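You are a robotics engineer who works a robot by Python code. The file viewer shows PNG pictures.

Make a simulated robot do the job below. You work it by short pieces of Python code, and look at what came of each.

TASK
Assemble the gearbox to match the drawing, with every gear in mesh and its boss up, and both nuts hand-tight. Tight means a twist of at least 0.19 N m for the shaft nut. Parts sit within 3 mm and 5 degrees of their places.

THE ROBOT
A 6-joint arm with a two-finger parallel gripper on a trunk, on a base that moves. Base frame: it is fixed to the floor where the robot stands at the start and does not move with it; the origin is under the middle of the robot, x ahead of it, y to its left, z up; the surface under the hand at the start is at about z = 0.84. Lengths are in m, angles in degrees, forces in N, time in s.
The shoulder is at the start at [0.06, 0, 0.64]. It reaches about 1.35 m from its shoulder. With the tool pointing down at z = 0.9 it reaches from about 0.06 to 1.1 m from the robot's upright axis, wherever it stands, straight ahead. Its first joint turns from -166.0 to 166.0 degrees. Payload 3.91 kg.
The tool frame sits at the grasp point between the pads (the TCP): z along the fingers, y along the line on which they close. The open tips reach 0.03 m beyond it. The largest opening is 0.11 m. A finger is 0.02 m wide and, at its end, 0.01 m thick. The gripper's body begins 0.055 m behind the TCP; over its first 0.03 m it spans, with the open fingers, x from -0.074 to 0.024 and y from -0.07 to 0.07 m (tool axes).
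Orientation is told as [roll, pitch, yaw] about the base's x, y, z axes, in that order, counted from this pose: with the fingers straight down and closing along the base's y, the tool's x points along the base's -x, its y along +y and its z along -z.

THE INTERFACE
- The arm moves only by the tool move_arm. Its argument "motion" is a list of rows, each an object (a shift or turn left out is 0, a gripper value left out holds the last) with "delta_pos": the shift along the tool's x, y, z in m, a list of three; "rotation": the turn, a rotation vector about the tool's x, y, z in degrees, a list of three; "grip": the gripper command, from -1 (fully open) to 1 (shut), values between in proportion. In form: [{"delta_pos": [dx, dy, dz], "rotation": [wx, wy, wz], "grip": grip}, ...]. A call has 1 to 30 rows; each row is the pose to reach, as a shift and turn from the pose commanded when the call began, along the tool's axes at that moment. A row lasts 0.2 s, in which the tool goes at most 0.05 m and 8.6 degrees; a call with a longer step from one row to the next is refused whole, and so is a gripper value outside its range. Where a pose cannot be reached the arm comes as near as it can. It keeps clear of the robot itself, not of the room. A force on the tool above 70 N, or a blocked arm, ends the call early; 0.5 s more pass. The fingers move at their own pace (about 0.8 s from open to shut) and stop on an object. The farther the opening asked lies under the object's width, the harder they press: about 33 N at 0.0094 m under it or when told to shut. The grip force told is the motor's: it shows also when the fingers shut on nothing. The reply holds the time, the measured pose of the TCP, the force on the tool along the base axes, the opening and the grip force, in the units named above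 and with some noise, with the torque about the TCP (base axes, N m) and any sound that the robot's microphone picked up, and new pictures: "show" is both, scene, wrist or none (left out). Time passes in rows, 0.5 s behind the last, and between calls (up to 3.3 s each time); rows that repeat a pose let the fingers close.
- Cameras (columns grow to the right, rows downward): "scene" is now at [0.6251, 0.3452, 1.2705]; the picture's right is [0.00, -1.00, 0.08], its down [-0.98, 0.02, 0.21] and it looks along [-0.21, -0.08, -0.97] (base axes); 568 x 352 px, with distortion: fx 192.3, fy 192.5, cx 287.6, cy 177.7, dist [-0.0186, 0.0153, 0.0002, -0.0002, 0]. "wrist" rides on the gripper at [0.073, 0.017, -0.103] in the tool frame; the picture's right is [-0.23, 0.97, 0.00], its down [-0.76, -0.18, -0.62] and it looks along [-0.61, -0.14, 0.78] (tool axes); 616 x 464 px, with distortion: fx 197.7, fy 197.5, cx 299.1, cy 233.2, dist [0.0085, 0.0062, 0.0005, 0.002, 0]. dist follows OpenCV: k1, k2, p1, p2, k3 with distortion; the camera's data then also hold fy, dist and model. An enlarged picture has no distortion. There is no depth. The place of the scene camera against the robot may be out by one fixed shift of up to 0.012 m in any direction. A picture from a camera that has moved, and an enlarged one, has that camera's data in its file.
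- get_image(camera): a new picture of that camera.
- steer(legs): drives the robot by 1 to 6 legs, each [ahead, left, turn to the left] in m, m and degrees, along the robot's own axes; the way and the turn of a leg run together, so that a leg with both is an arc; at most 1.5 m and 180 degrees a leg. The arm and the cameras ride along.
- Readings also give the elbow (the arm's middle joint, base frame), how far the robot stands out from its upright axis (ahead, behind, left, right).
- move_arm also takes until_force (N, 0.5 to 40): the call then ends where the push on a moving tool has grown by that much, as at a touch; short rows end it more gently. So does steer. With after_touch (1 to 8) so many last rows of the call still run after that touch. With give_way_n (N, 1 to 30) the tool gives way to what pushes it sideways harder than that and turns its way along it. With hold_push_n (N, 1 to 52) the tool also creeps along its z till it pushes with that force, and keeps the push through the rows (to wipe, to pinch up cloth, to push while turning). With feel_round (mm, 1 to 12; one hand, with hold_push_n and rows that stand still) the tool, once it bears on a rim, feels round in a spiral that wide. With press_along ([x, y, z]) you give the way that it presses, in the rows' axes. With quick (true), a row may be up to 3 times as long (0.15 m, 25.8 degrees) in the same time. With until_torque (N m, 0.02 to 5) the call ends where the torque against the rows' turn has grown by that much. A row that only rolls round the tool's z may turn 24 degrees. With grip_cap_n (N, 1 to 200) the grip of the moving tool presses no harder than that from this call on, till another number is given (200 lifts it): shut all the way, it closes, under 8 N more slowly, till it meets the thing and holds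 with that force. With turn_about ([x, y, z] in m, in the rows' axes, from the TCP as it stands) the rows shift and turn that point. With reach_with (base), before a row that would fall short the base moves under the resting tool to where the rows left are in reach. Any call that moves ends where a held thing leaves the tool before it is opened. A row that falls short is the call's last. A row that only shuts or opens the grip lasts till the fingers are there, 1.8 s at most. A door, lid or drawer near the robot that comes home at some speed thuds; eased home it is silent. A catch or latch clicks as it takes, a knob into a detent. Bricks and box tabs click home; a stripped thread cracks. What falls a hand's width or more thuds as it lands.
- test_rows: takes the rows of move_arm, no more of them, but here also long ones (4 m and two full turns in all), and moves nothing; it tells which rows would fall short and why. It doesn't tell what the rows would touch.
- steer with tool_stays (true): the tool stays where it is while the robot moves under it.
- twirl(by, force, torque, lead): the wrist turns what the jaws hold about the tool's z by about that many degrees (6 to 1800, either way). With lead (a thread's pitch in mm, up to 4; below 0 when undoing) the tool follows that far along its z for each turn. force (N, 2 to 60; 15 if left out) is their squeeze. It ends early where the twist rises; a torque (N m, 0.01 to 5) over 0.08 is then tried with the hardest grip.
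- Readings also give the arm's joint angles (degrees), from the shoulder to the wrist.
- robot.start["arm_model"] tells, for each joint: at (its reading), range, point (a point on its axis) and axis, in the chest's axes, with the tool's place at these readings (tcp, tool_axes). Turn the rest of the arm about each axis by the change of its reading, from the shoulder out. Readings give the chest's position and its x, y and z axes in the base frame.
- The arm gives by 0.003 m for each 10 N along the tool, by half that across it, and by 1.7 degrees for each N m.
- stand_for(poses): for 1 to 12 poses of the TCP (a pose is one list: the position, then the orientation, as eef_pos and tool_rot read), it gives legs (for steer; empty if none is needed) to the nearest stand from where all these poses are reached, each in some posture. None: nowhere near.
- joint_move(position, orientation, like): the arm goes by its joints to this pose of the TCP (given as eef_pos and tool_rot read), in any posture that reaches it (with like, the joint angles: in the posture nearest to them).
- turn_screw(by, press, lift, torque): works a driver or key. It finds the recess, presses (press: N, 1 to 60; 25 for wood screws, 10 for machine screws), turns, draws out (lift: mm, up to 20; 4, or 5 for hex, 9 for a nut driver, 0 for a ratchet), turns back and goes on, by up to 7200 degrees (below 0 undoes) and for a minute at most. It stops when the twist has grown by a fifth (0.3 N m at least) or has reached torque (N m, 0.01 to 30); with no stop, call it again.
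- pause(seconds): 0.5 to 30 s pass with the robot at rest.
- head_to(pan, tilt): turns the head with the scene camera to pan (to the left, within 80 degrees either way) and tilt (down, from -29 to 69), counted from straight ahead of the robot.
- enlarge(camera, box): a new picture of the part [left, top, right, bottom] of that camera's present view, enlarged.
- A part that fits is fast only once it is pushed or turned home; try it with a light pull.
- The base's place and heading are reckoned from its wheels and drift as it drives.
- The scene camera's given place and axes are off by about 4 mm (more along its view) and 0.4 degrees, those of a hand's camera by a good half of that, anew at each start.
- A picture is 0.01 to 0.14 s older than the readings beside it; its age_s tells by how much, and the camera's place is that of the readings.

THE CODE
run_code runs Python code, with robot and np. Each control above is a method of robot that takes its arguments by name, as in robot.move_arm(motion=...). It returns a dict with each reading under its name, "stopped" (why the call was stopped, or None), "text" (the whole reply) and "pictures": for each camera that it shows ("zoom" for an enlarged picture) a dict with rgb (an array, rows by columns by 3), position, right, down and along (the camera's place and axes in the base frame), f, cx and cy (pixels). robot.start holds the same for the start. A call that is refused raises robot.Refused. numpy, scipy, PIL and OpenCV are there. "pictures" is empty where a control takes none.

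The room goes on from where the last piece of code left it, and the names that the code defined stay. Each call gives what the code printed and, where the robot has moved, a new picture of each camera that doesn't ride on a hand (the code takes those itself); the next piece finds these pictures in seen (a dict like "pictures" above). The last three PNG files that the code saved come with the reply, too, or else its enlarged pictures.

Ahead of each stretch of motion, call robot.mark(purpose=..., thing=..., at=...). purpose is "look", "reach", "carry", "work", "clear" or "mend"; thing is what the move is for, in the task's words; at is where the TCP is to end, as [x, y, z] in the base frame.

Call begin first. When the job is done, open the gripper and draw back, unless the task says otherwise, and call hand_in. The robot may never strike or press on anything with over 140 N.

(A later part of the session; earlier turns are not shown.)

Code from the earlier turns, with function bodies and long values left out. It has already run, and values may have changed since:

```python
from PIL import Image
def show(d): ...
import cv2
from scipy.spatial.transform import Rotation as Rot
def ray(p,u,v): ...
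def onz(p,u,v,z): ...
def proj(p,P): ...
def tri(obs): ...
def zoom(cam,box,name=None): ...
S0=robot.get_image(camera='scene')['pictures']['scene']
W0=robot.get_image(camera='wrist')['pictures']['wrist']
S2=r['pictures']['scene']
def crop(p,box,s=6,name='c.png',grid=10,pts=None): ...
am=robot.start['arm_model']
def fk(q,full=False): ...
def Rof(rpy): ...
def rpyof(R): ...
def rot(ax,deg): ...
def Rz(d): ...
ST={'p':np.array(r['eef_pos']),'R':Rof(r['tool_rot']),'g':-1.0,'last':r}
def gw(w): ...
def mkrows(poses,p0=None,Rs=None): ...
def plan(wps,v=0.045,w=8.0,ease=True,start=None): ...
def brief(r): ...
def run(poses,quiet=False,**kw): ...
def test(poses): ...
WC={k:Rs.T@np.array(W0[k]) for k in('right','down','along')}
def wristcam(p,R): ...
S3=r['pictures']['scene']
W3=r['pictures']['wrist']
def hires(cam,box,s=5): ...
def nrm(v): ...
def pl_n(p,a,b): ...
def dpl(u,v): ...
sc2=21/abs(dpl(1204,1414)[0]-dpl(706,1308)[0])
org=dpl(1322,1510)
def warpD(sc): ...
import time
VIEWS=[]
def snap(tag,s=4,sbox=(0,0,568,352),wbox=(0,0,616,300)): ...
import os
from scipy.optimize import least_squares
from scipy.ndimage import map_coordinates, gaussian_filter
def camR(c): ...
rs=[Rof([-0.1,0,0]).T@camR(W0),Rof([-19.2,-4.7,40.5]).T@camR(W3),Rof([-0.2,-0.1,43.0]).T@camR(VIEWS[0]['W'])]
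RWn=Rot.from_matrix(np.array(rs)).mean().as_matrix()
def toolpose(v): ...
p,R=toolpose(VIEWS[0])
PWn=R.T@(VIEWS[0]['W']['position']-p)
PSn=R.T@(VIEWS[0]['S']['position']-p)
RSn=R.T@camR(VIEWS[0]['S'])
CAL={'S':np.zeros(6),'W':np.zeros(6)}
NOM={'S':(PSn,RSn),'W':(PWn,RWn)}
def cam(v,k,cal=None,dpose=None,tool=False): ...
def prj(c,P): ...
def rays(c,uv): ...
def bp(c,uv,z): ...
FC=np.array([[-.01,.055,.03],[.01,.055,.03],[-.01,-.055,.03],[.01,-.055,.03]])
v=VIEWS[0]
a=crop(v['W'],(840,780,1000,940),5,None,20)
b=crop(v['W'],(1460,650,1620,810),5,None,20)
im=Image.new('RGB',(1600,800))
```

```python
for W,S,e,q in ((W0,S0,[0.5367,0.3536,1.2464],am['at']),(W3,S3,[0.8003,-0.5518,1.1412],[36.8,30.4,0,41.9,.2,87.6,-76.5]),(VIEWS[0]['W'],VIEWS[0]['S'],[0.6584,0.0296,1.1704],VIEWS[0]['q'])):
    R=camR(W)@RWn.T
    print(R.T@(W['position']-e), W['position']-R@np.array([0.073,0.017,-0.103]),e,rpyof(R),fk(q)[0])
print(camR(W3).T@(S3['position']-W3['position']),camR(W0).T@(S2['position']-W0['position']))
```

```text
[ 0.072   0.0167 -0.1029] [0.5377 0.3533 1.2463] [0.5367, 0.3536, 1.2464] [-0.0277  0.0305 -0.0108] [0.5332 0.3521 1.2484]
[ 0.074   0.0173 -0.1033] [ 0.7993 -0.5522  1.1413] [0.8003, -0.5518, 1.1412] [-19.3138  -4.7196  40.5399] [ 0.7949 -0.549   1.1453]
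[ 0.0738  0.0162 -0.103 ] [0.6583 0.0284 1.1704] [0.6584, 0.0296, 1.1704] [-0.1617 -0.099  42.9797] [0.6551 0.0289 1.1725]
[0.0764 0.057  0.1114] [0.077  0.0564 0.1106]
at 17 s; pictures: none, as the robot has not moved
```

```python
from PIL import ImageDraw
def samp(c,P):
    uv=prj(c,P).astype(np.float32); sh=uv.shape[:-1]
    return cv2.remap(c['rgb'],uv[...,0].reshape(sh[0],-1),uv[...,1].reshape(sh[0],-1),cv2.INTER_CUBIC).reshape(sh+(3,))
def fitc(c,C,r,win=0.0015,pol=0,ang=(0,360),it=3,fixr=False,chan=None,minf=0.25):
    """horizontal circle at height C[2]; pol +1: brighter outward"""
    C=np.array(C,float); th=np.radians(np.linspace(ang[0],ang[1],240,endpoint=False)); U=np.stack([np.cos(th),np.sin(th),0*th],1); r0=r
    for k in range(it):
        dr=np.linspace(-win,win,61)
        I=samp(c,C+U[:,None,:]*(r+dr)[None,:,None]).astype(float)
        I=np.sqrt(I+4)*16
        if chan is not None: I=(I@np.array(chan,float))[...,None]
        g=np.gradient(gaussian_filter(I,(1.0,max(1,0.00012/(dr[1]-dr[0])),0),mode='nearest'),axis=1)
        m=np.linalg.norm(g,axis=2) if pol==0 else np.maximum(pol*g.mean(2),0)
        j=m[:,2:-2].argmax(1)+2; i=np.arange(len(th)); a,b,d=m[i,j-1],m[i,j],m[i,j+1]
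        off=np.clip(0.5*(a-d)/(a-2*b+d-1e-9),-.5,.5); rr=r+dr[j]+off*(dr[1]-dr[0])
        ok=(b>minf*np.percentile(b,75))&(j>2)&(j<58)
        P=(C+U*rr[:,None])[ok,:2]
        if len(P)<10: return dict(C=C,r=r,rms=1,n=0)
        f=lambda x:(np.linalg.norm(P-x[:2],axis=1)-(r0 if fixr else x[2]))*1000
        s=least_squares(f,[C[0],C[1],r],loss='cauchy',f_scale=0.12,x_scale=0.001)
        C[:2]=s.x[:2]; r=r0 if fixr else s.x[2]; win=max(win*0.6,0.0006)
    e=f(s.x); inl=np.abs(e)<0.3
    return dict(C=C,r=r,rms=float(np.sqrt(np.mean(e[inl]**2))) if inl.any() else 1,n=int(inl.sum()),P=P[inl])
def ortho(c,C,half,res=0.0002,yaw=43,gain=1.0,circles=(),grid=0.01,gam=1.0):
    """top view: up = direction yaw, right = yaw-90"""
    n=np.array([np.cos(np.radians(yaw)),np.sin(np.radians(yaw)),0]);u=np.array([n[1],-n[0],0])
    hx,hy=(half,half) if np.isscalar(half) else half
    a=np.arange(-hx,hx,res)+res/2;b=np.arange(-hy,hy,res)+res/2;A,B=np.meshgrid(a,-b)
    I=samp(c,np.array(C)+A[...,None]*u+B[...,None]*n)
    im=Image.fromarray(np.clip(255*(I/255.*gain)**gam,0,255).astype(np.uint8));d=ImageDraw.Draw(im)
    if grid:
        for k in range(-50,51):
            x=(k*grid+hx)/res;y=(k*grid+hy)/res;L=10 if k==0 else 5
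            d.line([x,0,x,L],fill=(255,255,0));d.line([0,y,L,y],fill=(255,255,0))
    for Cc,r in circles:
        x=((np.array(Cc)-C)@u+hx)/res-.5;y=(hy-(np.array(Cc)-C)@n)/res-.5
        for t in np.radians(np.arange(0,360,10)): d.point([x+r/res*np.cos(t),y+r/res*np.sin(t)],fill=(0,255,0));d.point([x+r/res*np.cos(t)+1,y+r/res*np.sin(t)],fill=(0,255,0))
    return im
def tile(ims,name,cols=None):
    cols=cols or len(ims); w=max(i.width for i in ims);h=max(i.height for i in ims);rows=(len(ims)+cols-1)//cols
    o=Image.new('RGB',(w*cols,h*rows))
    for k,i in enumerate(ims): o.paste(i,(k%cols*w,k//cols*h))
    o.save(name)
v=VIEWS[0]; cS=cam(v,'S');cW=cam(v,'W')
init={'brg1':((1280.5,430),(1114,551),0.0235),'brg2':((1449,422),(981,590),0.0235),'hub1':((1083,430),(1283,513),0.0295),'hub2':((1046,205),(1325,669),0.0295),'g83':((779,242),(1521,606),0.02),'g65':((1388,202),(1097,723),0.02)}
for n,(a,b,rr) in init.items():
    X,e=tri([(cS,*a),(cW,*b)]); 
    fs=fitc(cS,bp(cS,a,X[2]),rr,0.002); fw=fitc(cW,bp(cW,b,X[2]),rr,0.002)
    print(n,X,np.round(e,4),'|',fs['C'],round(fs['r'],5),fs['n'],fw['C'],round(fw['r'],5),fw['n'])
```

```text
brg1 [ 0.707  -0.0008  0.8249] [0.0047 0.0047] | [ 0.7116 -0.0038  0.8249] 0.02353 110 [0.7044 0.0027 0.8249] 0.02519 232
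brg2 [ 0.7609 -0.0543  0.8253] [0.005 0.005] | [ 0.766  -0.0572  0.8253] 0.02343 104 [ 0.7574 -0.0505  0.8253] 0.02512 237
hub1 [0.6468 0.0653 0.8286] [0.0041 0.0041] | [0.6488 0.0618 0.8286] 0.03212 216 [0.6452 0.0688 0.8286] 0.03159 186
hub2 [0.7023 0.1327 0.8215] [0.0034 0.0034] | [0.7033 0.1297 0.8215] 0.03252 204 [0.7017 0.1367 0.8215] 0.03175 179
g83 [0.6189 0.2027 0.829 ] [0.0021 0.0021] | [0.6192 0.2002 0.829 ] 0.02231 234 [0.6195 0.2066 0.829 ] 0.022 240
g65 [0.7944 0.032  0.8323] [0.0042 0.0042] | [0.7976 0.0281 0.8323] 0.02199 240 [0.792  0.035  0.8323] 0.02163 230
at 17 s; pictures: none, as the robot has not moved
```

```python
OBS_C=[];OBS_P=[];OBS_T=[]
def edge_px(c,f): return prj(c,np.c_[f['P'],np.full(len(f['P']),f['C'][2])])
HT={'brg1':0.014,'brg2':0.014,'hub1':0.018,'hub2':0.018,'g83':0.024,'g65':0.024}
ims=[]
for n,(a,b,rr) in init.items():
    for k,c,uv in(('S',cS,a),('W',cW,b)):
        z=0.838+HT[n]+(0 if k=='S' else 0.0)
        f=fitc(c,bp(c,uv,z),rr,0.002)
        OBS_C.append((0,k,n,edge_px(c,f)[::4])); print(n,k,f['C'],round(f['r'],5),f['n'],round(f['rms'],3))
        ims.append(ortho(c,f['C'],0.035,0.0002,circles=[(f['C'],f['r'])]))
tile(ims,'a.png',4)
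```

```text
brg1 S [0.709  0.0006 0.852 ] 0.02367 200 0.145
brg1 W [0.6976 0.002  0.852 ] 0.02367 234 0.13
brg2 S [ 0.7597 -0.0493  0.852 ] 0.02371 234 0.098
brg2 W [ 0.7476 -0.048   0.852 ] 0.02362 238 0.124
hub1 S [0.6526 0.0623 0.856 ] 0.02987 219 0.123
hub1 W [0.642 0.064 0.856] 0.02964 185 0.122
hub2 S [0.7032 0.1242 0.856 ] 0.02953 202 0.124
hub2 W [0.6929 0.125  0.856 ] 0.02959 153 0.141
g83 S [0.6267 0.1885 0.862 ] 0.02031 234 0.071
g83 W [0.6176 0.1905 0.862 ] 0.02036 240 0.099
g65 S [0.7899 0.0315 0.862 ] 0.0202 240 0.06
g65 W [0.7786 0.0321 0.862 ] 0.02016 230 0.093
at 17 s; pictures: a.png
```

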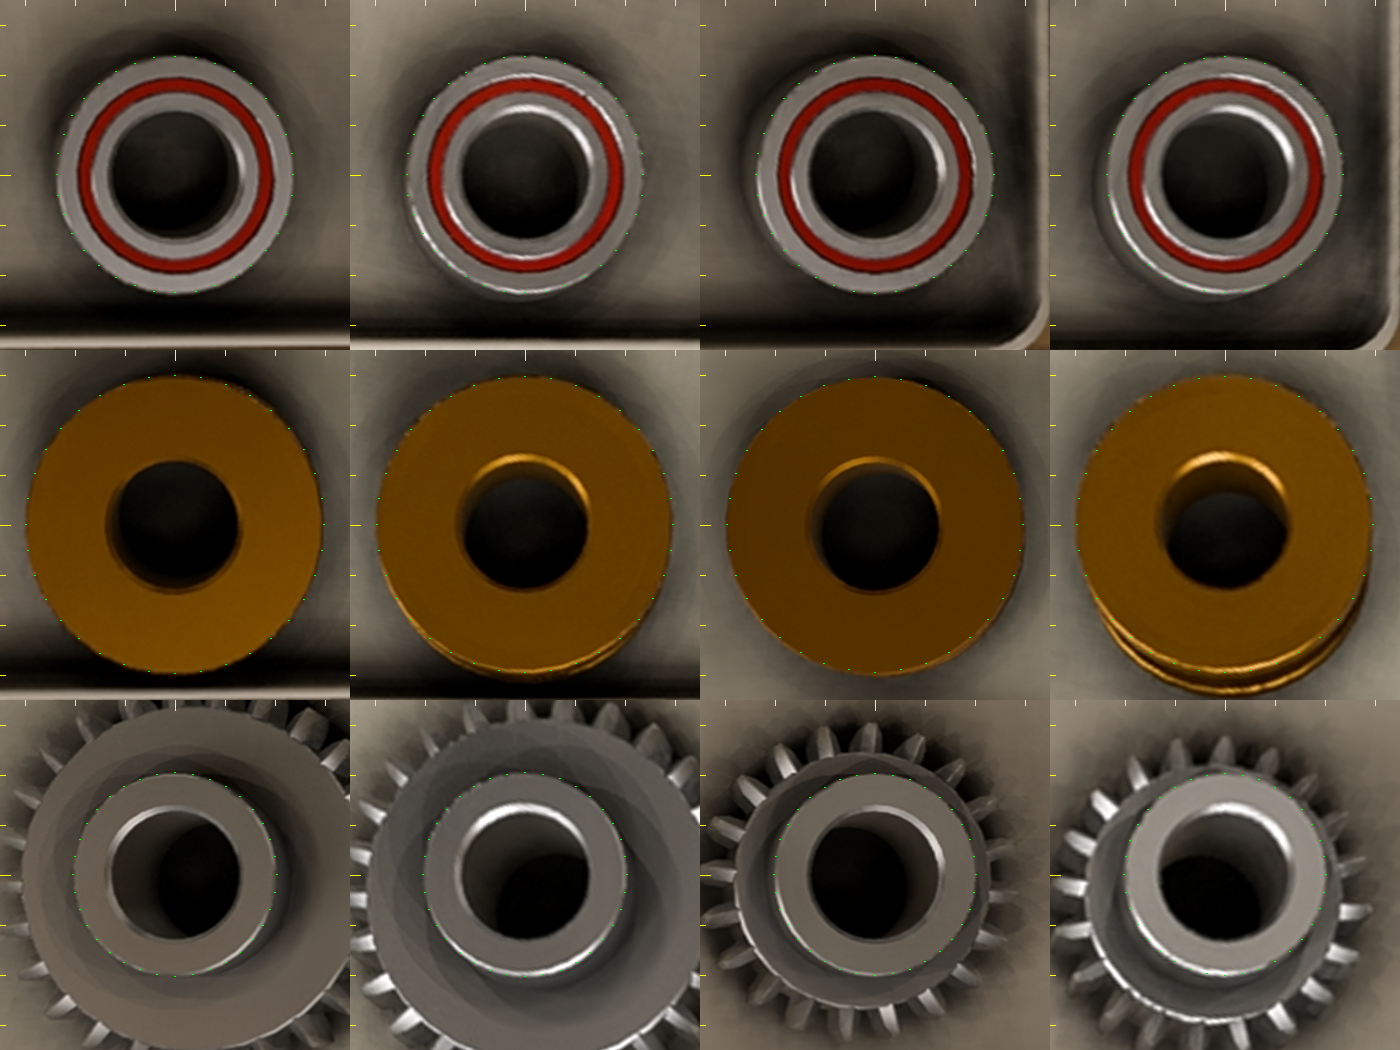

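```python
OBS_T=[('S',0,(621,852.5),(-1,1)),('S',0,(682,1003),(1,1)),('S',0,(1833,841),(-1,-1)),('S',0,(1760,991),(1,-1)),
       ('W',0,(1508,682),(1,1)),('W',0,(1507.5,784),(-1,1)),('W',0,(911,809.5),(1,-1)),('W',0,(953.5,891),(-1,-1))]
OBS_P=[]
for n,(a,b) in dict(gus1=((1633,278),(908,711)),gus2=((1507,800),(615,92)),stc=((1668,9),(982,830)),bolt1=((1013,720),(1335,67)),nut1=((1193,80),(1238,753))).items():
    OBS_P+= [(0,'S',n,a,1.5),(0,'W',n,b,1.5)]
RAD={n:v_[2] for n,v_ in init.items()}
LM={}
def bundle(verbose=True,sp=0.0006,sr=0.06):
    global CAL
    cn=sorted({o[2] for o in OBS_C}); pn=sorted({o[2] for o in OBS_P}); vi=sorted({o[0] for o in OBS_C}|{o[0] for o in OBS_P})
    for n in pn:
        if n not in LM: LM[n]=tri([(cam(VIEWS[o[0]],o[1]),*o[3]) for o in OBS_P if o[2]==n])[0]
    for n in cn:
        if n not in LM:
            o=[o for o in OBS_C if o[2]==n][0]; LM[n]=np.r_[bp(cam(VIEWS[o[0]],o[1]),o[3],0.84+HT[n]).mean(0),RAD[n]]
    x0=np.r_[CAL['S'],CAL['W'],0.01,0.055,0.03,0.84,np.concatenate([VIEWS[i].get('dpose',np.zeros(6)) for i in vi]),np.concatenate([LM[n] for n in cn]),np.concatenate([LM[n] for n in pn]) if pn else []]
    o1=16;o2=o1+6*len(vi);o3=o2+4*len(cn)
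    def res(x,parts=False):
        cal={'S':x[:6],'W':x[6:12]}; dp={i:x[o1+6*k:o1+6*k+6] for k,i in enumerate(vi)}
        cs={(i,k):cam(VIEWS[i],k,cal,dp[i]) for i in vi for k in 'SW'}
        pri=[x[:3]/0.01,x[3:6]/np.radians(.4),x[6:9]/0.002,x[9:12]/np.radians(.25),[(x[12]-.01)/.0005,(x[13]-.055)/.0007,(x[14]-.03)/.0004]]
        for i in vi: pri+=[dp[i][:3]/sp,dp[i][3:]/np.radians(sr)]
        T=[prj(cam(VIEWS[i],k,cal,tool=True),np.array([sx*x[12],sy*(x[13]-.055+VIEWS[i]['w']/2),x[14]]))-uv for k,i,uv,(sx,sy) in OBS_T]
        Cc=[]
        for i,k,n,uv in OBS_C:
            j=cn.index(n);L=x[o2+4*j:o2+4*j+4]
            P=bp(cs[i,k],uv,L[2]); Cc.append((np.linalg.norm(P[:,:2]-L[:2],axis=1)-L[3])/0.00012/np.sqrt(len(uv)/6))
        for j,n in enumerate(cn):
            L=x[o2+4*j:o2+4*j+4]; pri.append([(L[3]-RAD[n])/0.0002,(L[2]-x[15]-HT[n])/0.0002])
        Pp=[(prj(cs[i,k],x[o3+3*pn.index(n):o3+3*pn.index(n)+3])-uv)/s for i,k,n,uv,s in OBS_P]
        if parts: return T,Cc,Pp
        return np.concatenate([np.concatenate(pri),np.concatenate(T)/1.2,np.concatenate(Cc)]+Pp)
    s=least_squares(res,x0,x_scale=0.001,loss='soft_l1',f_scale=2)
    x=s.x; CAL={'S':x[:6].copy(),'W':x[6:12].copy()}
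    for k,i in enumerate(vi): VIEWS[i]['dpose']=x[o1+6*k:o1+6*k+6].copy()
    for j,n in enumerate(cn): LM[n]=x[o2+4*j:o2+4*j+4].copy()
    for j,n in enumerate(pn): LM[n]=x[o3+3*j:o3+3*j+3].copy()
    sd=np.sqrt(np.diag(np.linalg.inv(s.jac.T@s.jac)))
    if verbose:
        for k,o in(('S',0),('W',6)): print(k,(x[o:o+3]*1000).round(2),np.degrees(x[o+3:o+6]).round(3),'sd',(sd[o:o+3]*1000).round(2),np.degrees(sd[o+3:o+6]).round(3))
        print('finger',x[12:15],'floor',x[15].round(4),sd[15].round(4),'cost',s.cost)
        T,Cc,Pp=res(x,True); print('T',np.round(T,1).tolist()); print('C',np.round([np.sqrt(np.sum(c**2)/6) for c in Cc],1)); 
        if len(Pp)<40: print('P',np.round(Pp,1).tolist())
        else: print('P rms',np.sqrt(np.mean(np.array(Pp)**2)))
        for i in vi: print('view',i,(VIEWS[i]['dpose'][:3]*1000).round(2),np.degrees(VIEWS[i]['dpose'][3:]).round(3))
        for n in cn: print(n,LM[n].round(5))
    return x
x=bundle()
```

```text
S [ 7.08  7.17 -0.79] [ 0.183 -0.16   0.522] sd [0.32 0.27 0.47] [0.106 0.144 0.092]
W [-2.58  0.05 -1.16] [ 0.313  0.095 -0.006] sd [0.43 0.3  0.65] [0.094 0.135 0.084]
finger [0.0097 0.056  0.03  ] floor 0.8426 0.0012 cost 53.290955479809845
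T [[0.3, -0.6], [-0.4, -0.2], [0.1, -0.7], [-0.3, 2.1], [-0.1, 0.5], [-0.5, -2.5], [0.5, 1.4], [-0.3, -0.2]]
C [1.2 1.  0.8 1.  1.1 1.2 1.4 1.6 0.8 1.  0.5 0.8]
P [[0.3, 0.0], [0.4, -0.3], [-0.5, -0.0], [-0.3, 0.2], [0.2, 0.0], [0.4, -0.3], [0.1, 0.0], [0.0, 0.0], [0.1, 0.0], [0.2, -0.0]]
view 0 [ 0. -0. -0.] [ 0.022  0.014 -0.   ]
brg1 [0.6996 0.0017 0.8566 0.0235]
brg2 [ 0.7493 -0.048   0.8568  0.0235]
g65 [0.7799 0.0315 0.8667 0.02  ]
g83 [0.62   0.1881 0.8667 0.0201]
hub1 [0.6444 0.0632 0.8606 0.0295]
hub2 [0.695  0.1239 0.8602 0.0293]
at 17 s; pictures: none, as the robot has not moved
```

```python
def lowcamW(W):
    R=camR(W)@RWn.T; x=CAL['W']; Rc=R@Rot.from_rotvec(x[3:]).as_matrix()@RWn
    d=dict(W); d.update(position=W['position']+R@x[:3],right=Rc[:,0],down=Rc[:,1],along=Rc[:,2]); return d
cS=cam(VIEWS[0],'S');cW=cam(VIEWS[0],'W');W0c=lowcamW(W0)
print('Btop',tri([(cS,629,1141),(W0c,41.5,113.3)]))
print('bolt',LM['bolt1'],LM['stc'], (dpl(1395,1500)-org)*sc2)
for z in (0.858,0.86,0.862,0.864): print(z,'B',bp(cS,(848,796),z),'A',bp(cS,(706,794),z),'C',bp(cS,(916,853),z),'Ctop',bp(cS,(890,907),z+0.04))
Bt=tri([(cS,629,1141),(W0c,41.5,113.3)])[0]
print('Atop',onz(W0c,30.5,48,Bt[2]))
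crop(VIEWS[0]['S'],(580,740,980,1180),3,'a.png',20); crop(W0,(10,20,170,140),8,'b.png',10)
```

```text
Btop (array([0.4326, 0.0389, 1.0537]), [0.00010159787694129741, 0.00010159787694137537])
bolt [0.5134 0.     0.8517] [0.8902 0.001  0.8431] [ -0.1457 -21.578 ]
0.858 B [0.4231 0.0377 0.858 ] A [0.3744 0.0932 0.858 ] C [ 0.4163 -0.0097  0.858 ] Ctop [ 0.4123 -0.0097  0.898 ]
0.86 B [0.4247 0.0379 0.86  ] A [0.3763 0.0931 0.86  ] C [ 0.4179 -0.0092  0.86  ] Ctop [ 0.4141 -0.0092  0.9   ]
0.862 B [0.4262 0.0381 0.862 ] A [0.3781 0.0929 0.862 ] C [ 0.4195 -0.0087  0.862 ] Ctop [ 0.416  -0.0087  0.902 ]
0.864 B [0.4278 0.0383 0.864 ] A [0.38   0.0928 0.864 ] C [ 0.4212 -0.0083  0.864 ] Ctop [ 0.4179 -0.0081  0.904 ]
Atop [0.3841 0.0909 1.0537]
at 17 s; pictures: a.png, b.png
```

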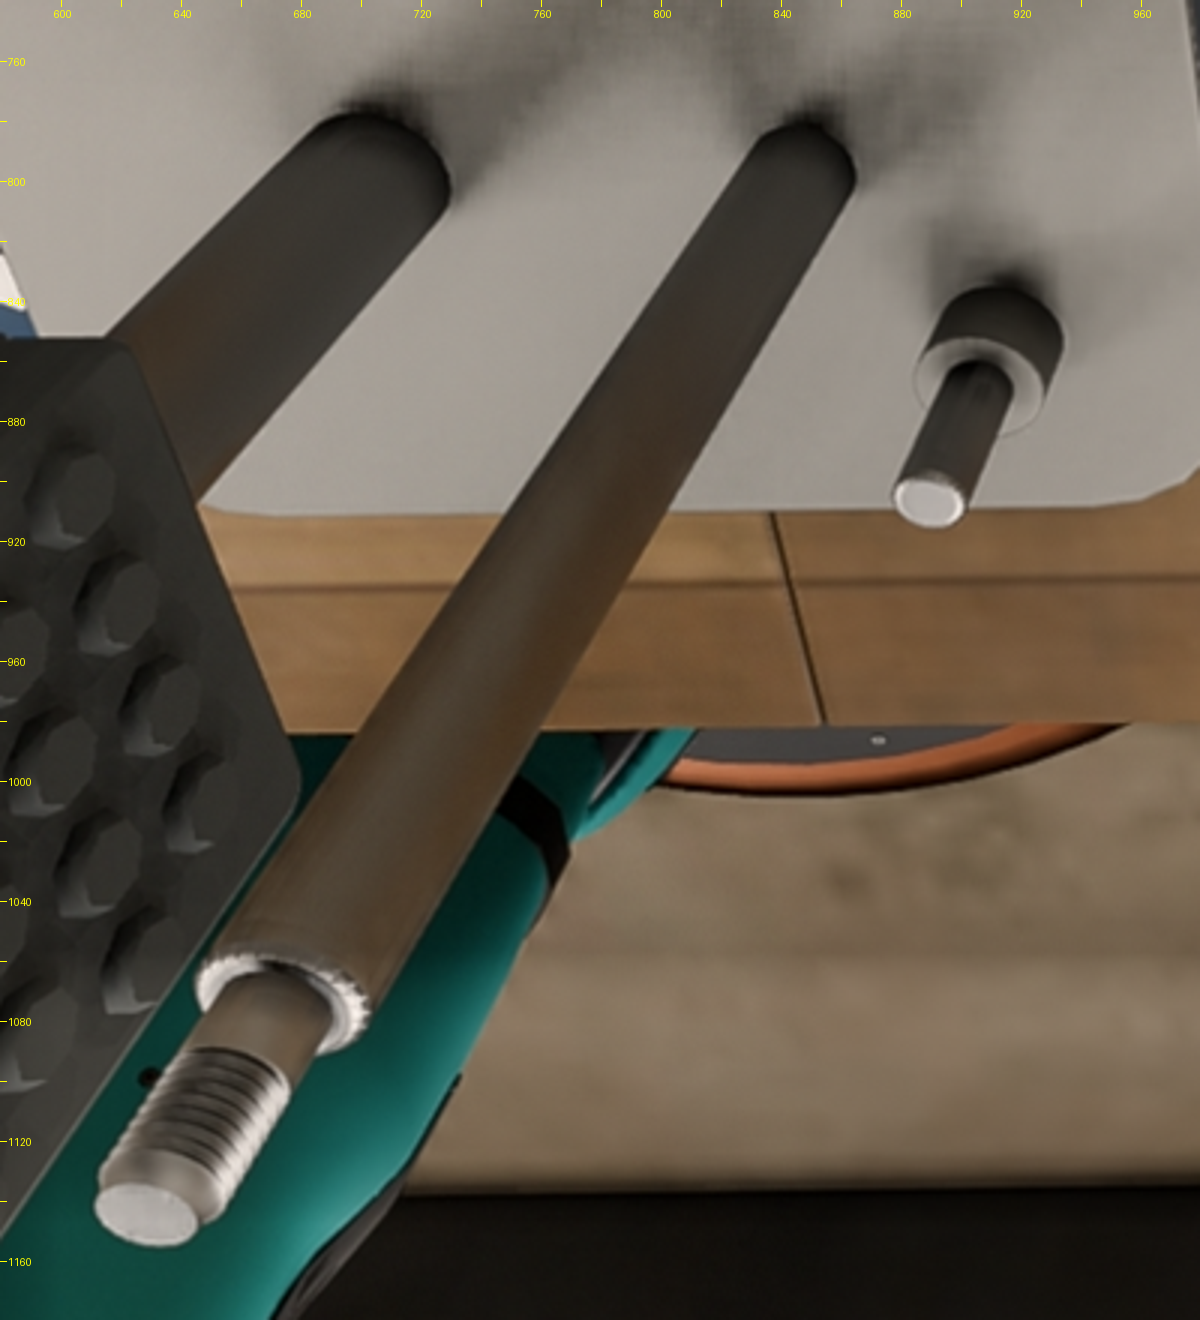

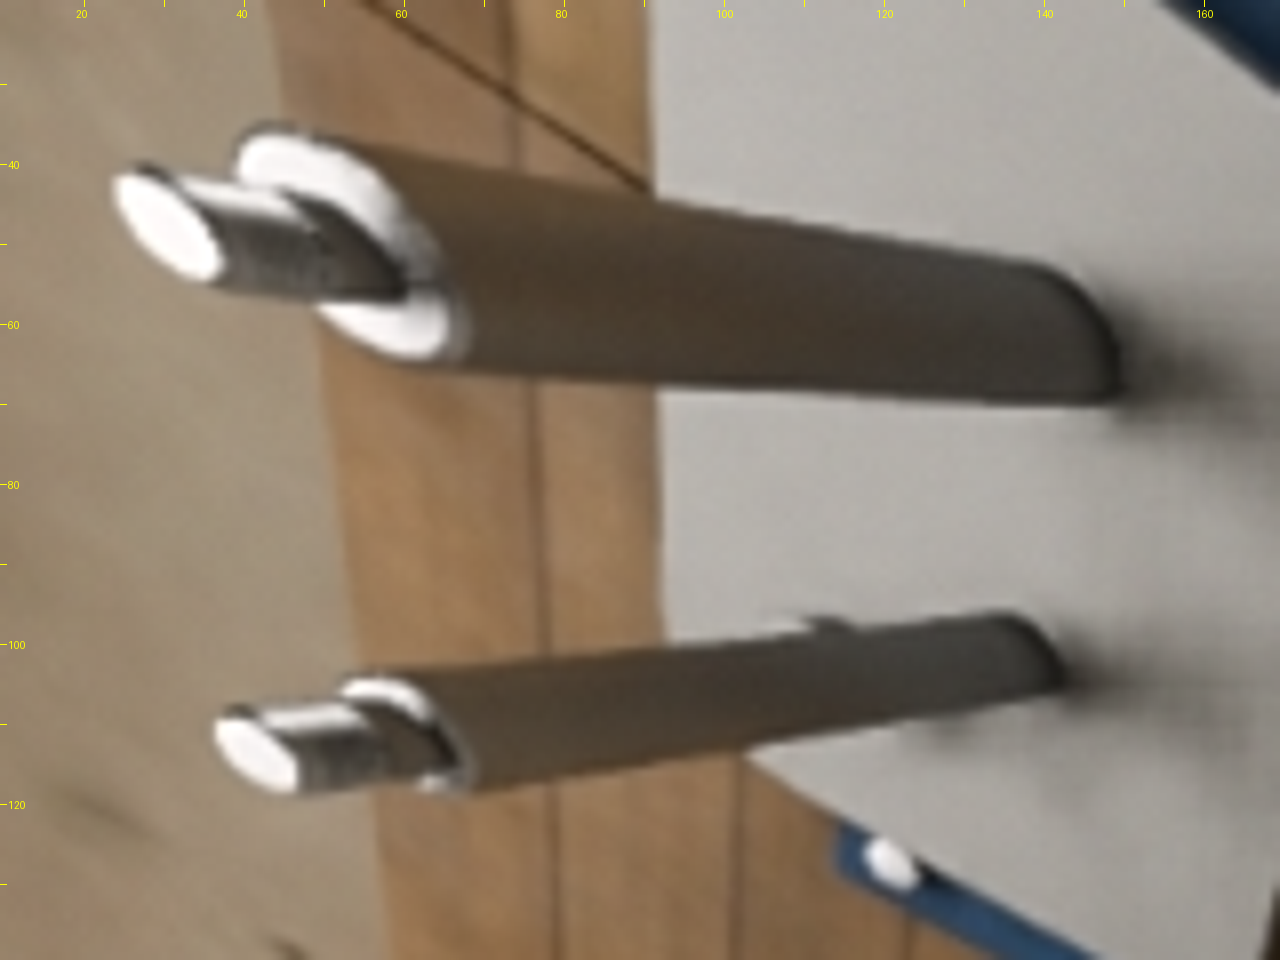

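```python
ST['p']=np.array([0.6583,0.0288,1.1704]); ST['R']=Rof([-0.16,-0.1,42.98])
LOG=[]
def sense(r=None):
    r=r or ST['last']
    W=r['pictures']['wrist'] if 'wrist' in r.get('pictures',{}) else robot.get_image(camera='wrist')['pictures']['wrist']
    R=camR(W)@RWn.T; pc=W['position']-R@np.array([0.073,0.017,-0.103])
    e1=(np.array(r['eef_pos'])-ST['p'])*1000;e2=(pc-ST['p'])*1000;er=np.degrees(Rot.from_matrix(R@ST['R'].T).as_rotvec())
    LOG.append((ST['p'].copy(),ST['R'].copy(),np.array(r['eef_pos']),pc,R))
    print('eef-cmd',e1.round(2),'cam-cmd',e2.round(2),'rot err',er.round(2))
R43=Rof([0,0,43])
robot.mark(purpose='reach',thing='large ball bearing',at=[0.6996,0.0017,0.8796])
r=run(plan([([0.6996,0.0017,0.935],R43,gw(0.058))]),show='wrist'); sense()
v=snap('pre brg1',3,sbox=(0,0,568,352),wbox=(100,0,520,260))
Image.fromarray(v['S']['rgb']).save('s.png');Image.fromarray(v['W']['rgb']).save('w.png')
```

```text
t 19.4 p [0.7, 0.0022, 0.9359] rot [0.2, 0.0, 42.9] F [-0.7, 0.5, -0.5] T [0.02, 0.01, -0.01] w 0.0581 ff 0.2 q [-0.1, 4.6, 0.0, 99.1, 0.2, 76.3, -42.8] STOP: None
   > joints allow a turn about the tool's z of: [210.0, -130.0]
eef-cmd [0.4 0.5 0.9] cam-cmd [-0.35  0.06  0.09] rot err [ 0.14  0.09 -0.05]
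snap 1 pre brg1 26.7 s [0.7434 0.0426 0.962 ] [ 0.6344 -0.0358  1.0381]
at 19 s; pictures: scene, s.png, w.png
```

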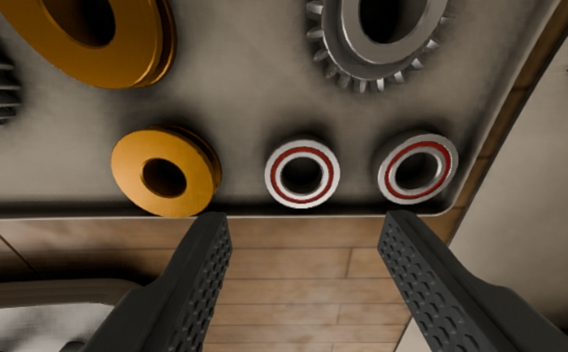

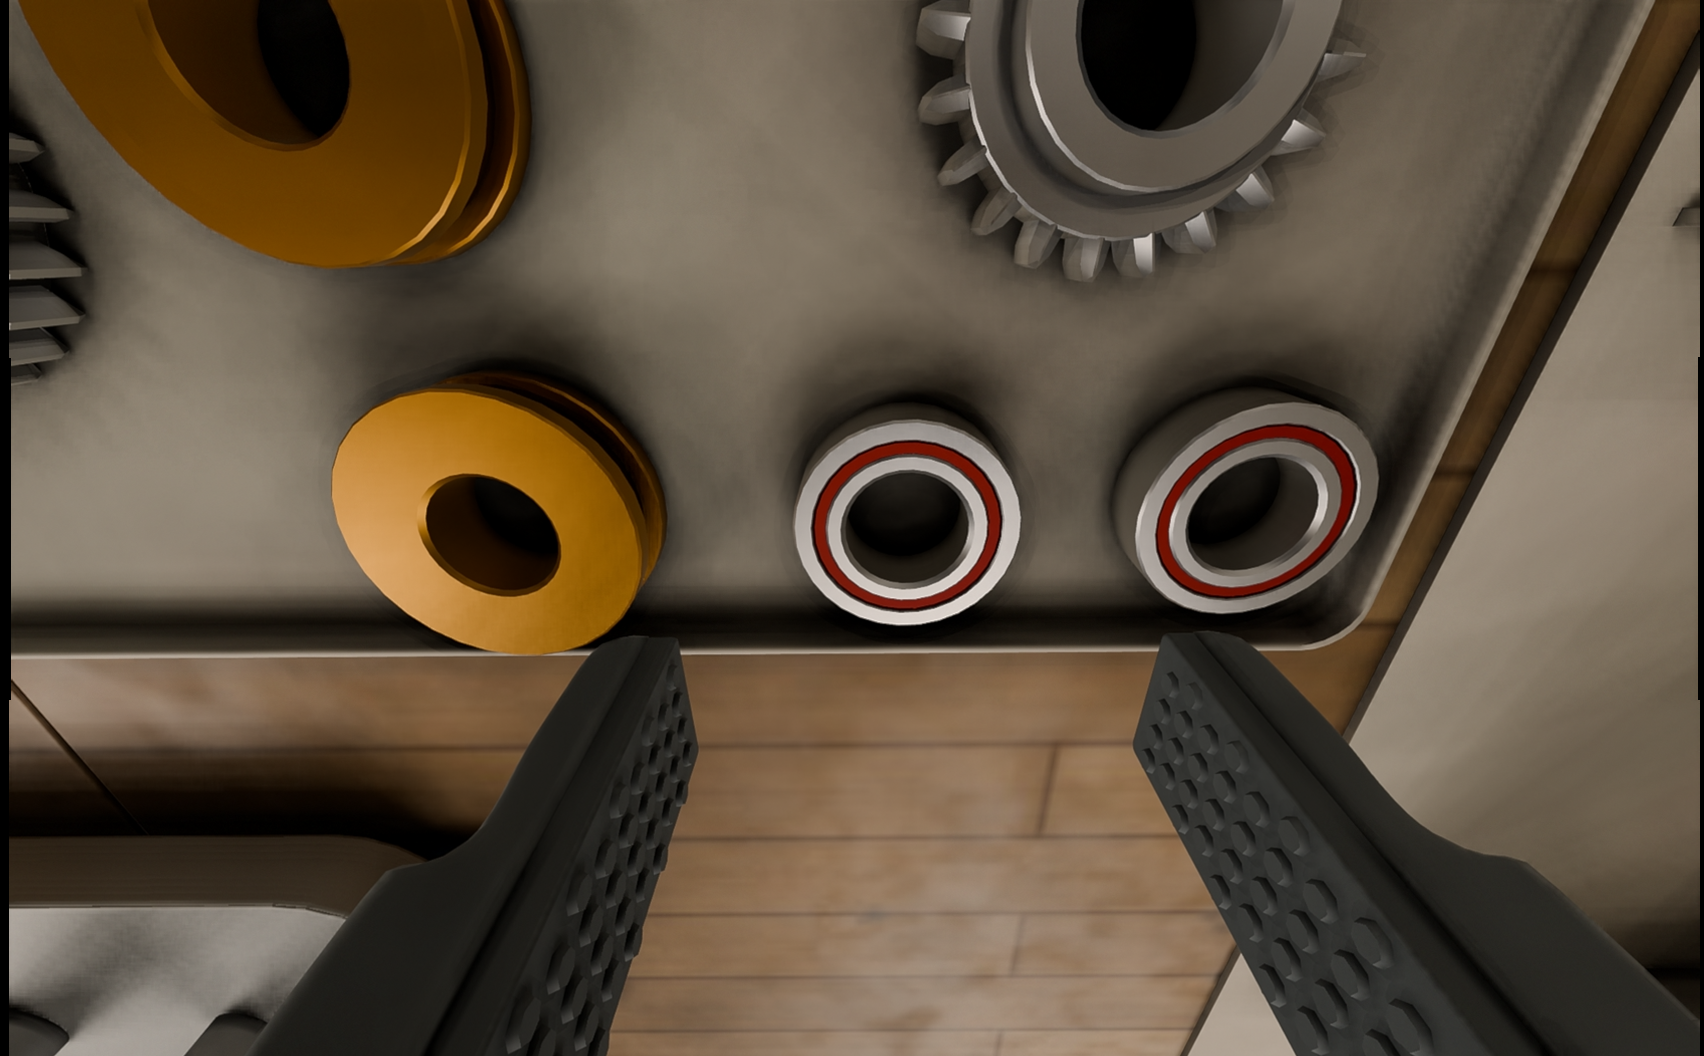

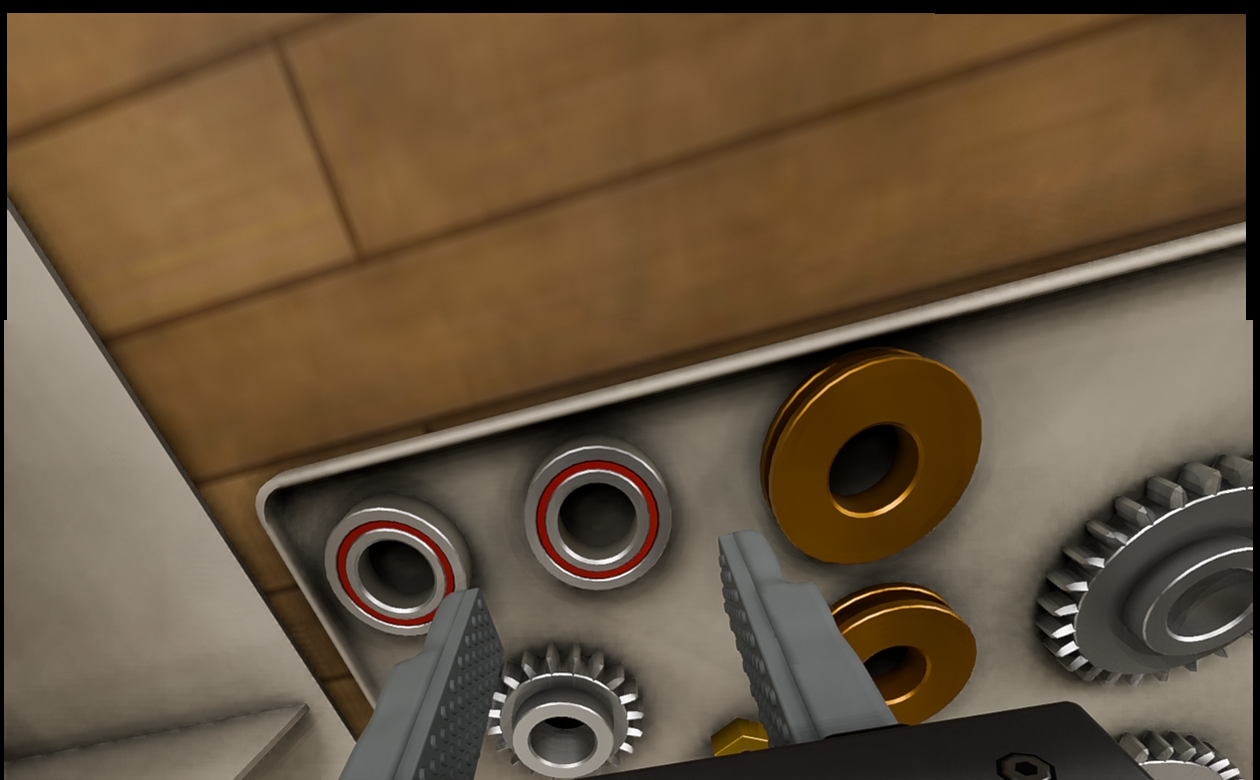

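```python
PWn=np.array([0.073,0.017,-0.103])
def toolpose(v):
    R=camR(v['W'])@RWn.T; return v['W']['position']-R@PWn,R
for v in VIEWS:
    p,R=toolpose(v); print(R.T@(v['S']['position']-p),np.degrees(Rot.from_matrix(R.T@camR(v['S'])@RSn.T).as_rotvec()))
p,R=toolpose(VIEWS[1]); PSn2=R.T@(VIEWS[1]['S']['position']-p)
CAL['S'][:3]+=PSn-PSn2; CAL['W'][:3]+=NOM['W'][0]-PWn; PSn=PSn2
NOM={'S':(PSn,RSn),'W':(PWn,RWn)}
def addcirc(i,names,keys='SW',win=0.002,save=None):
    ims=[]
    for n in names:
        for k in keys:
            c=cam(VIEWS[i],k); f=fitc(c,LM[n][:3],LM[n][3],win)
            print(n,k,((f['C']-LM[n][:3])*1000).round(2),round(f['r'],5),f['n'],round(f['rms'],3))
            if f['n']>90: OBS_C.append((i,k,n,edge_px(c,f)[::4]))
            ims.append(ortho(c,f['C'],0.035,0.0002,circles=[(f['C'],f['r'])]))
    if save: tile(ims,save,4)
addcirc(1,['brg1','brg2','hub1'],save='a.png'); addcirc(1,['g65'],'W')
OBS_T+=[('S',1,(679,638),(-1,1)),('S',1,(699,750),(1,1)),('S',1,(1163,633),(-1,-1)),('S',1,(1132,745),(1,-1)),('W',1,(718,536),(1,1)),('W',1,(477,588),(1,-1)),('W',1,(505,649),(-1,-1))]
x=bundle()
```

```text
[-0.0609  0.0002 -0.0268] [0. 0. 0.]
[-0.0602 -0.0001 -0.0269] [-0.0884 -0.0206  0.0287]
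brg1 S [ 0.33 -1.78  0.  ] 0.02319 202 0.056
brg1 W [ 0.42 -1.46  0.  ] 0.02348 209 0.094
brg2 S [ 0.62 -1.51  0.  ] 0.02351 214 0.062
brg2 W [ 0.48 -1.52  0.  ] 0.02349 191 0.085
hub1 S [-0.19 -1.25  0.  ] 0.02927 214 0.119
hub1 W [ 0.32 -1.28  0.  ] 0.02943 172 0.125
g65 W [ 0.59 -1.29  0.  ] 0.02006 192 0.106
S [ 7.08  6.73 -0.47] [0.223 0.011 0.505] sd [0.17 0.16 0.42] [0.068 0.093 0.071]
W [-2.24 -0.7  -1.15] [ 0.342  0.26  -0.011] sd [0.27 0.19 0.5 ] [0.064 0.09  0.068]
finger [0.0096 0.0558 0.03  ] floor 0.8429 0.0007 cost 102.17078153221365
T [[0.9, 0.1], [0.2, -0.5], [0.2, -0.2], [-0.3, 1.5], [-0.3, 0.7], [-0.6, -2.6], [0.7, 1.3], [-0.3, -0.5], [-2.3, -0.8], [-0.3, 0.0], [0.5, -0.5], [-0.3, 1.0], [-0.4, 0.2], [1.6, -0.4], [-1.4, 1.3]]
C [1.2 1.3 0.9 1.  1.6 1.2 1.4 1.7 0.9 0.9 0.5 0.8 2.1 0.8 0.9 0.8 2.1 1.
 0.7]
P [[0.3, 0.0], [0.4, -0.3], [-0.5, -0.0], [-0.3, 0.2], [0.2, 0.0], [0.4, -0.3], [0.0, 0.0], [0.0, 0.0], [0.1, 0.0], [0.2, -0.0]]
view 0 [ 0.33  0.06 -0.1 ] [ 0.032 -0.015  0.02 ]
view 1 [-0.33 -0.06  0.1 ] [-0.009  0.058 -0.018]
brg1 [ 0.6995 -0.      0.8569  0.0234]
brg2 [ 0.7492 -0.0496  0.857   0.0234]
g65 [0.7796 0.0299 0.8669 0.02  ]
g83 [0.62   0.1861 0.867  0.02  ]
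hub1 [0.6443 0.0614 0.8612 0.0293]
hub2 [0.6947 0.122  0.8605 0.0292]
at 19 s; pictures: a.png
```

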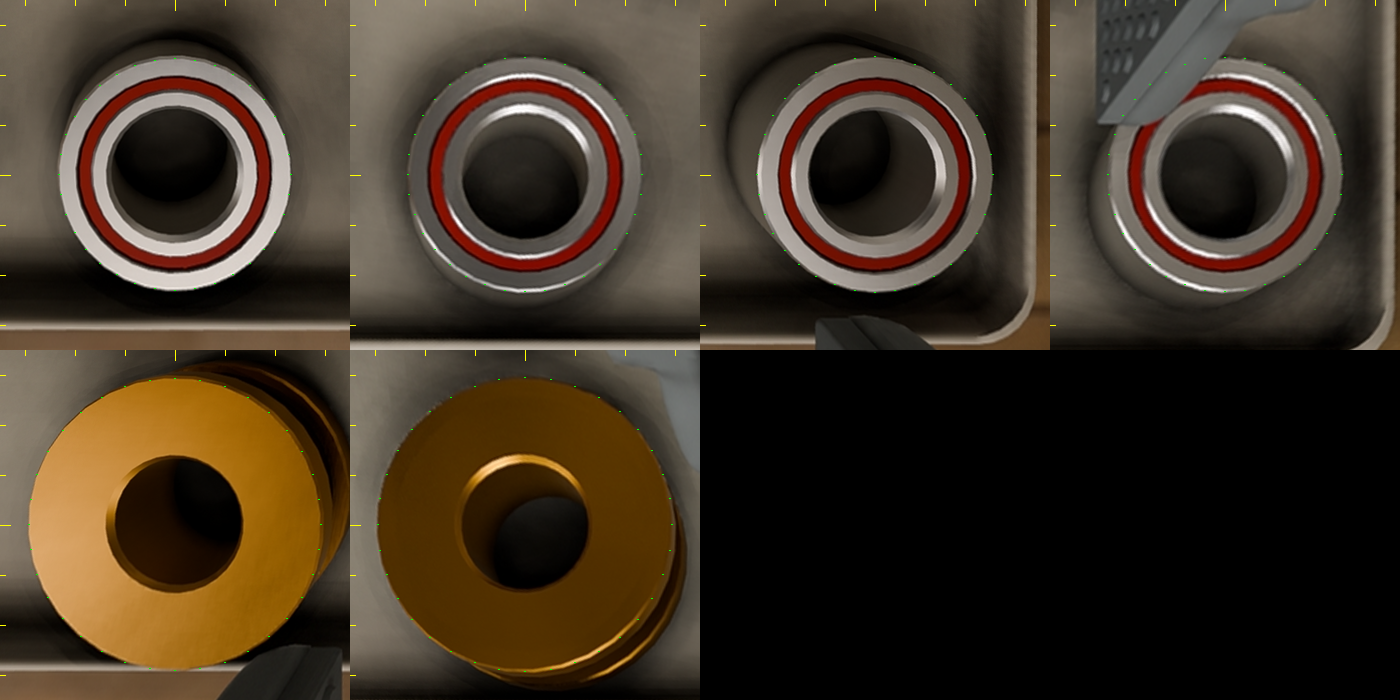

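```python
def tocmd(v,P):
    p,R=toolpose(v); return np.array(P[:3])-(p+v.get('dpose',np.zeros(6))[:3])+v['cmd'][0]
def hold(n,g): return [(ST['p'].copy(),ST['R'].copy(),g)]*n
t=tocmd(VIEWS[1],LM['brg1']); print(t)
g=np.array([t[0],t[1],t[2]-0.008+0.03])
robot.mark(purpose='reach',thing='large ball bearing',at=list(map(float,g)))
pl=plan([(g,R43,None)],v=0.025)
r=run(pl+[(g,R43,ST['g']),(g,R43,1.0)],show='wrist'); sense()
```

```text
[ 0.7002 -0.      0.8568]
t 21.6 p [0.7006, -0.0001, 0.8791] rot [0.3, 0.1, 42.9] F [-0.3, 0.2, 1.0] T [-0.01, 0.02, 0.01] w 0.046 ff 33.1 q [0.0, 5.8, 0.0, 103.6, 0.1, 70.7, -42.9] STOP: None
   > mean force: [-0.11, -0.09, -0.05]
   > joints allow a turn about the tool's z of: [210.0, -130.0]
eef-cmd [ 0.44 -0.1   0.34] cam-cmd [-1.38  0.3  -0.59] rot err [ 0.22  0.24 -0.04]
at 22 s; pictures: scene
```

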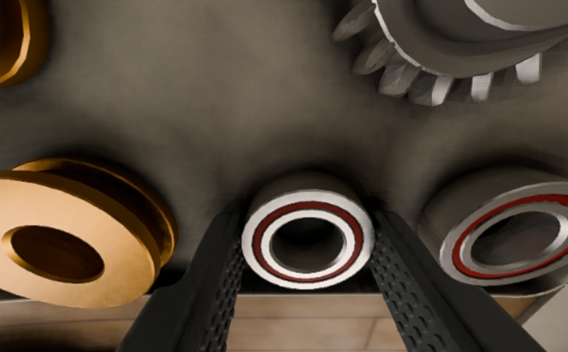

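```python
A=np.array([0.383,0.0915]);B=np.array([0.4315,0.039])
robot.mark(purpose='carry',thing='large ball bearing',at=[0.383,0.0915,1.0])
p0=ST['p'].copy()
pl=plan([(p0+[0,0,0.04],R43,None),([0.62,0.025,1.08],R43,None),([0.48,0.065,1.165],R43,None),([A[0],A[1],1.165],R43,None)])
r=run(pl,show='wrist'); sense()
v=snap('over A',3,sbox=(0,0,568,352),wbox=(100,0,520,260))
Image.fromarray(v['S']['rgb']).save('s.png');Image.fromarray(v['W']['rgb']).save('w.png')
```

```text
t 24.7 p [0.3837, 0.0903, 1.1674] rot [0.3, 0.1, 42.9] F [0.0, 0.6, -1.0] T [0.01, 0.0, 0.0] w 0.046 ff 33.1 q [-15.6, -22.8, 0.0, 99.8, 0.2, 103.2, -27.3] STOP: None
   > joints allow a turn about the tool's z of: [180.0, -130.0]
eef-cmd [ 0.7 -1.2  2.4] cam-cmd [ 0.23 -1.69  1.01] rot err [ 0.23  0.22 -0.06]
snap 2 over A 30.9 s [0.4282 0.1317 1.1934] [0.3186 0.0521 1.2691]
at 25 s; pictures: scene, s.png, w.png
```

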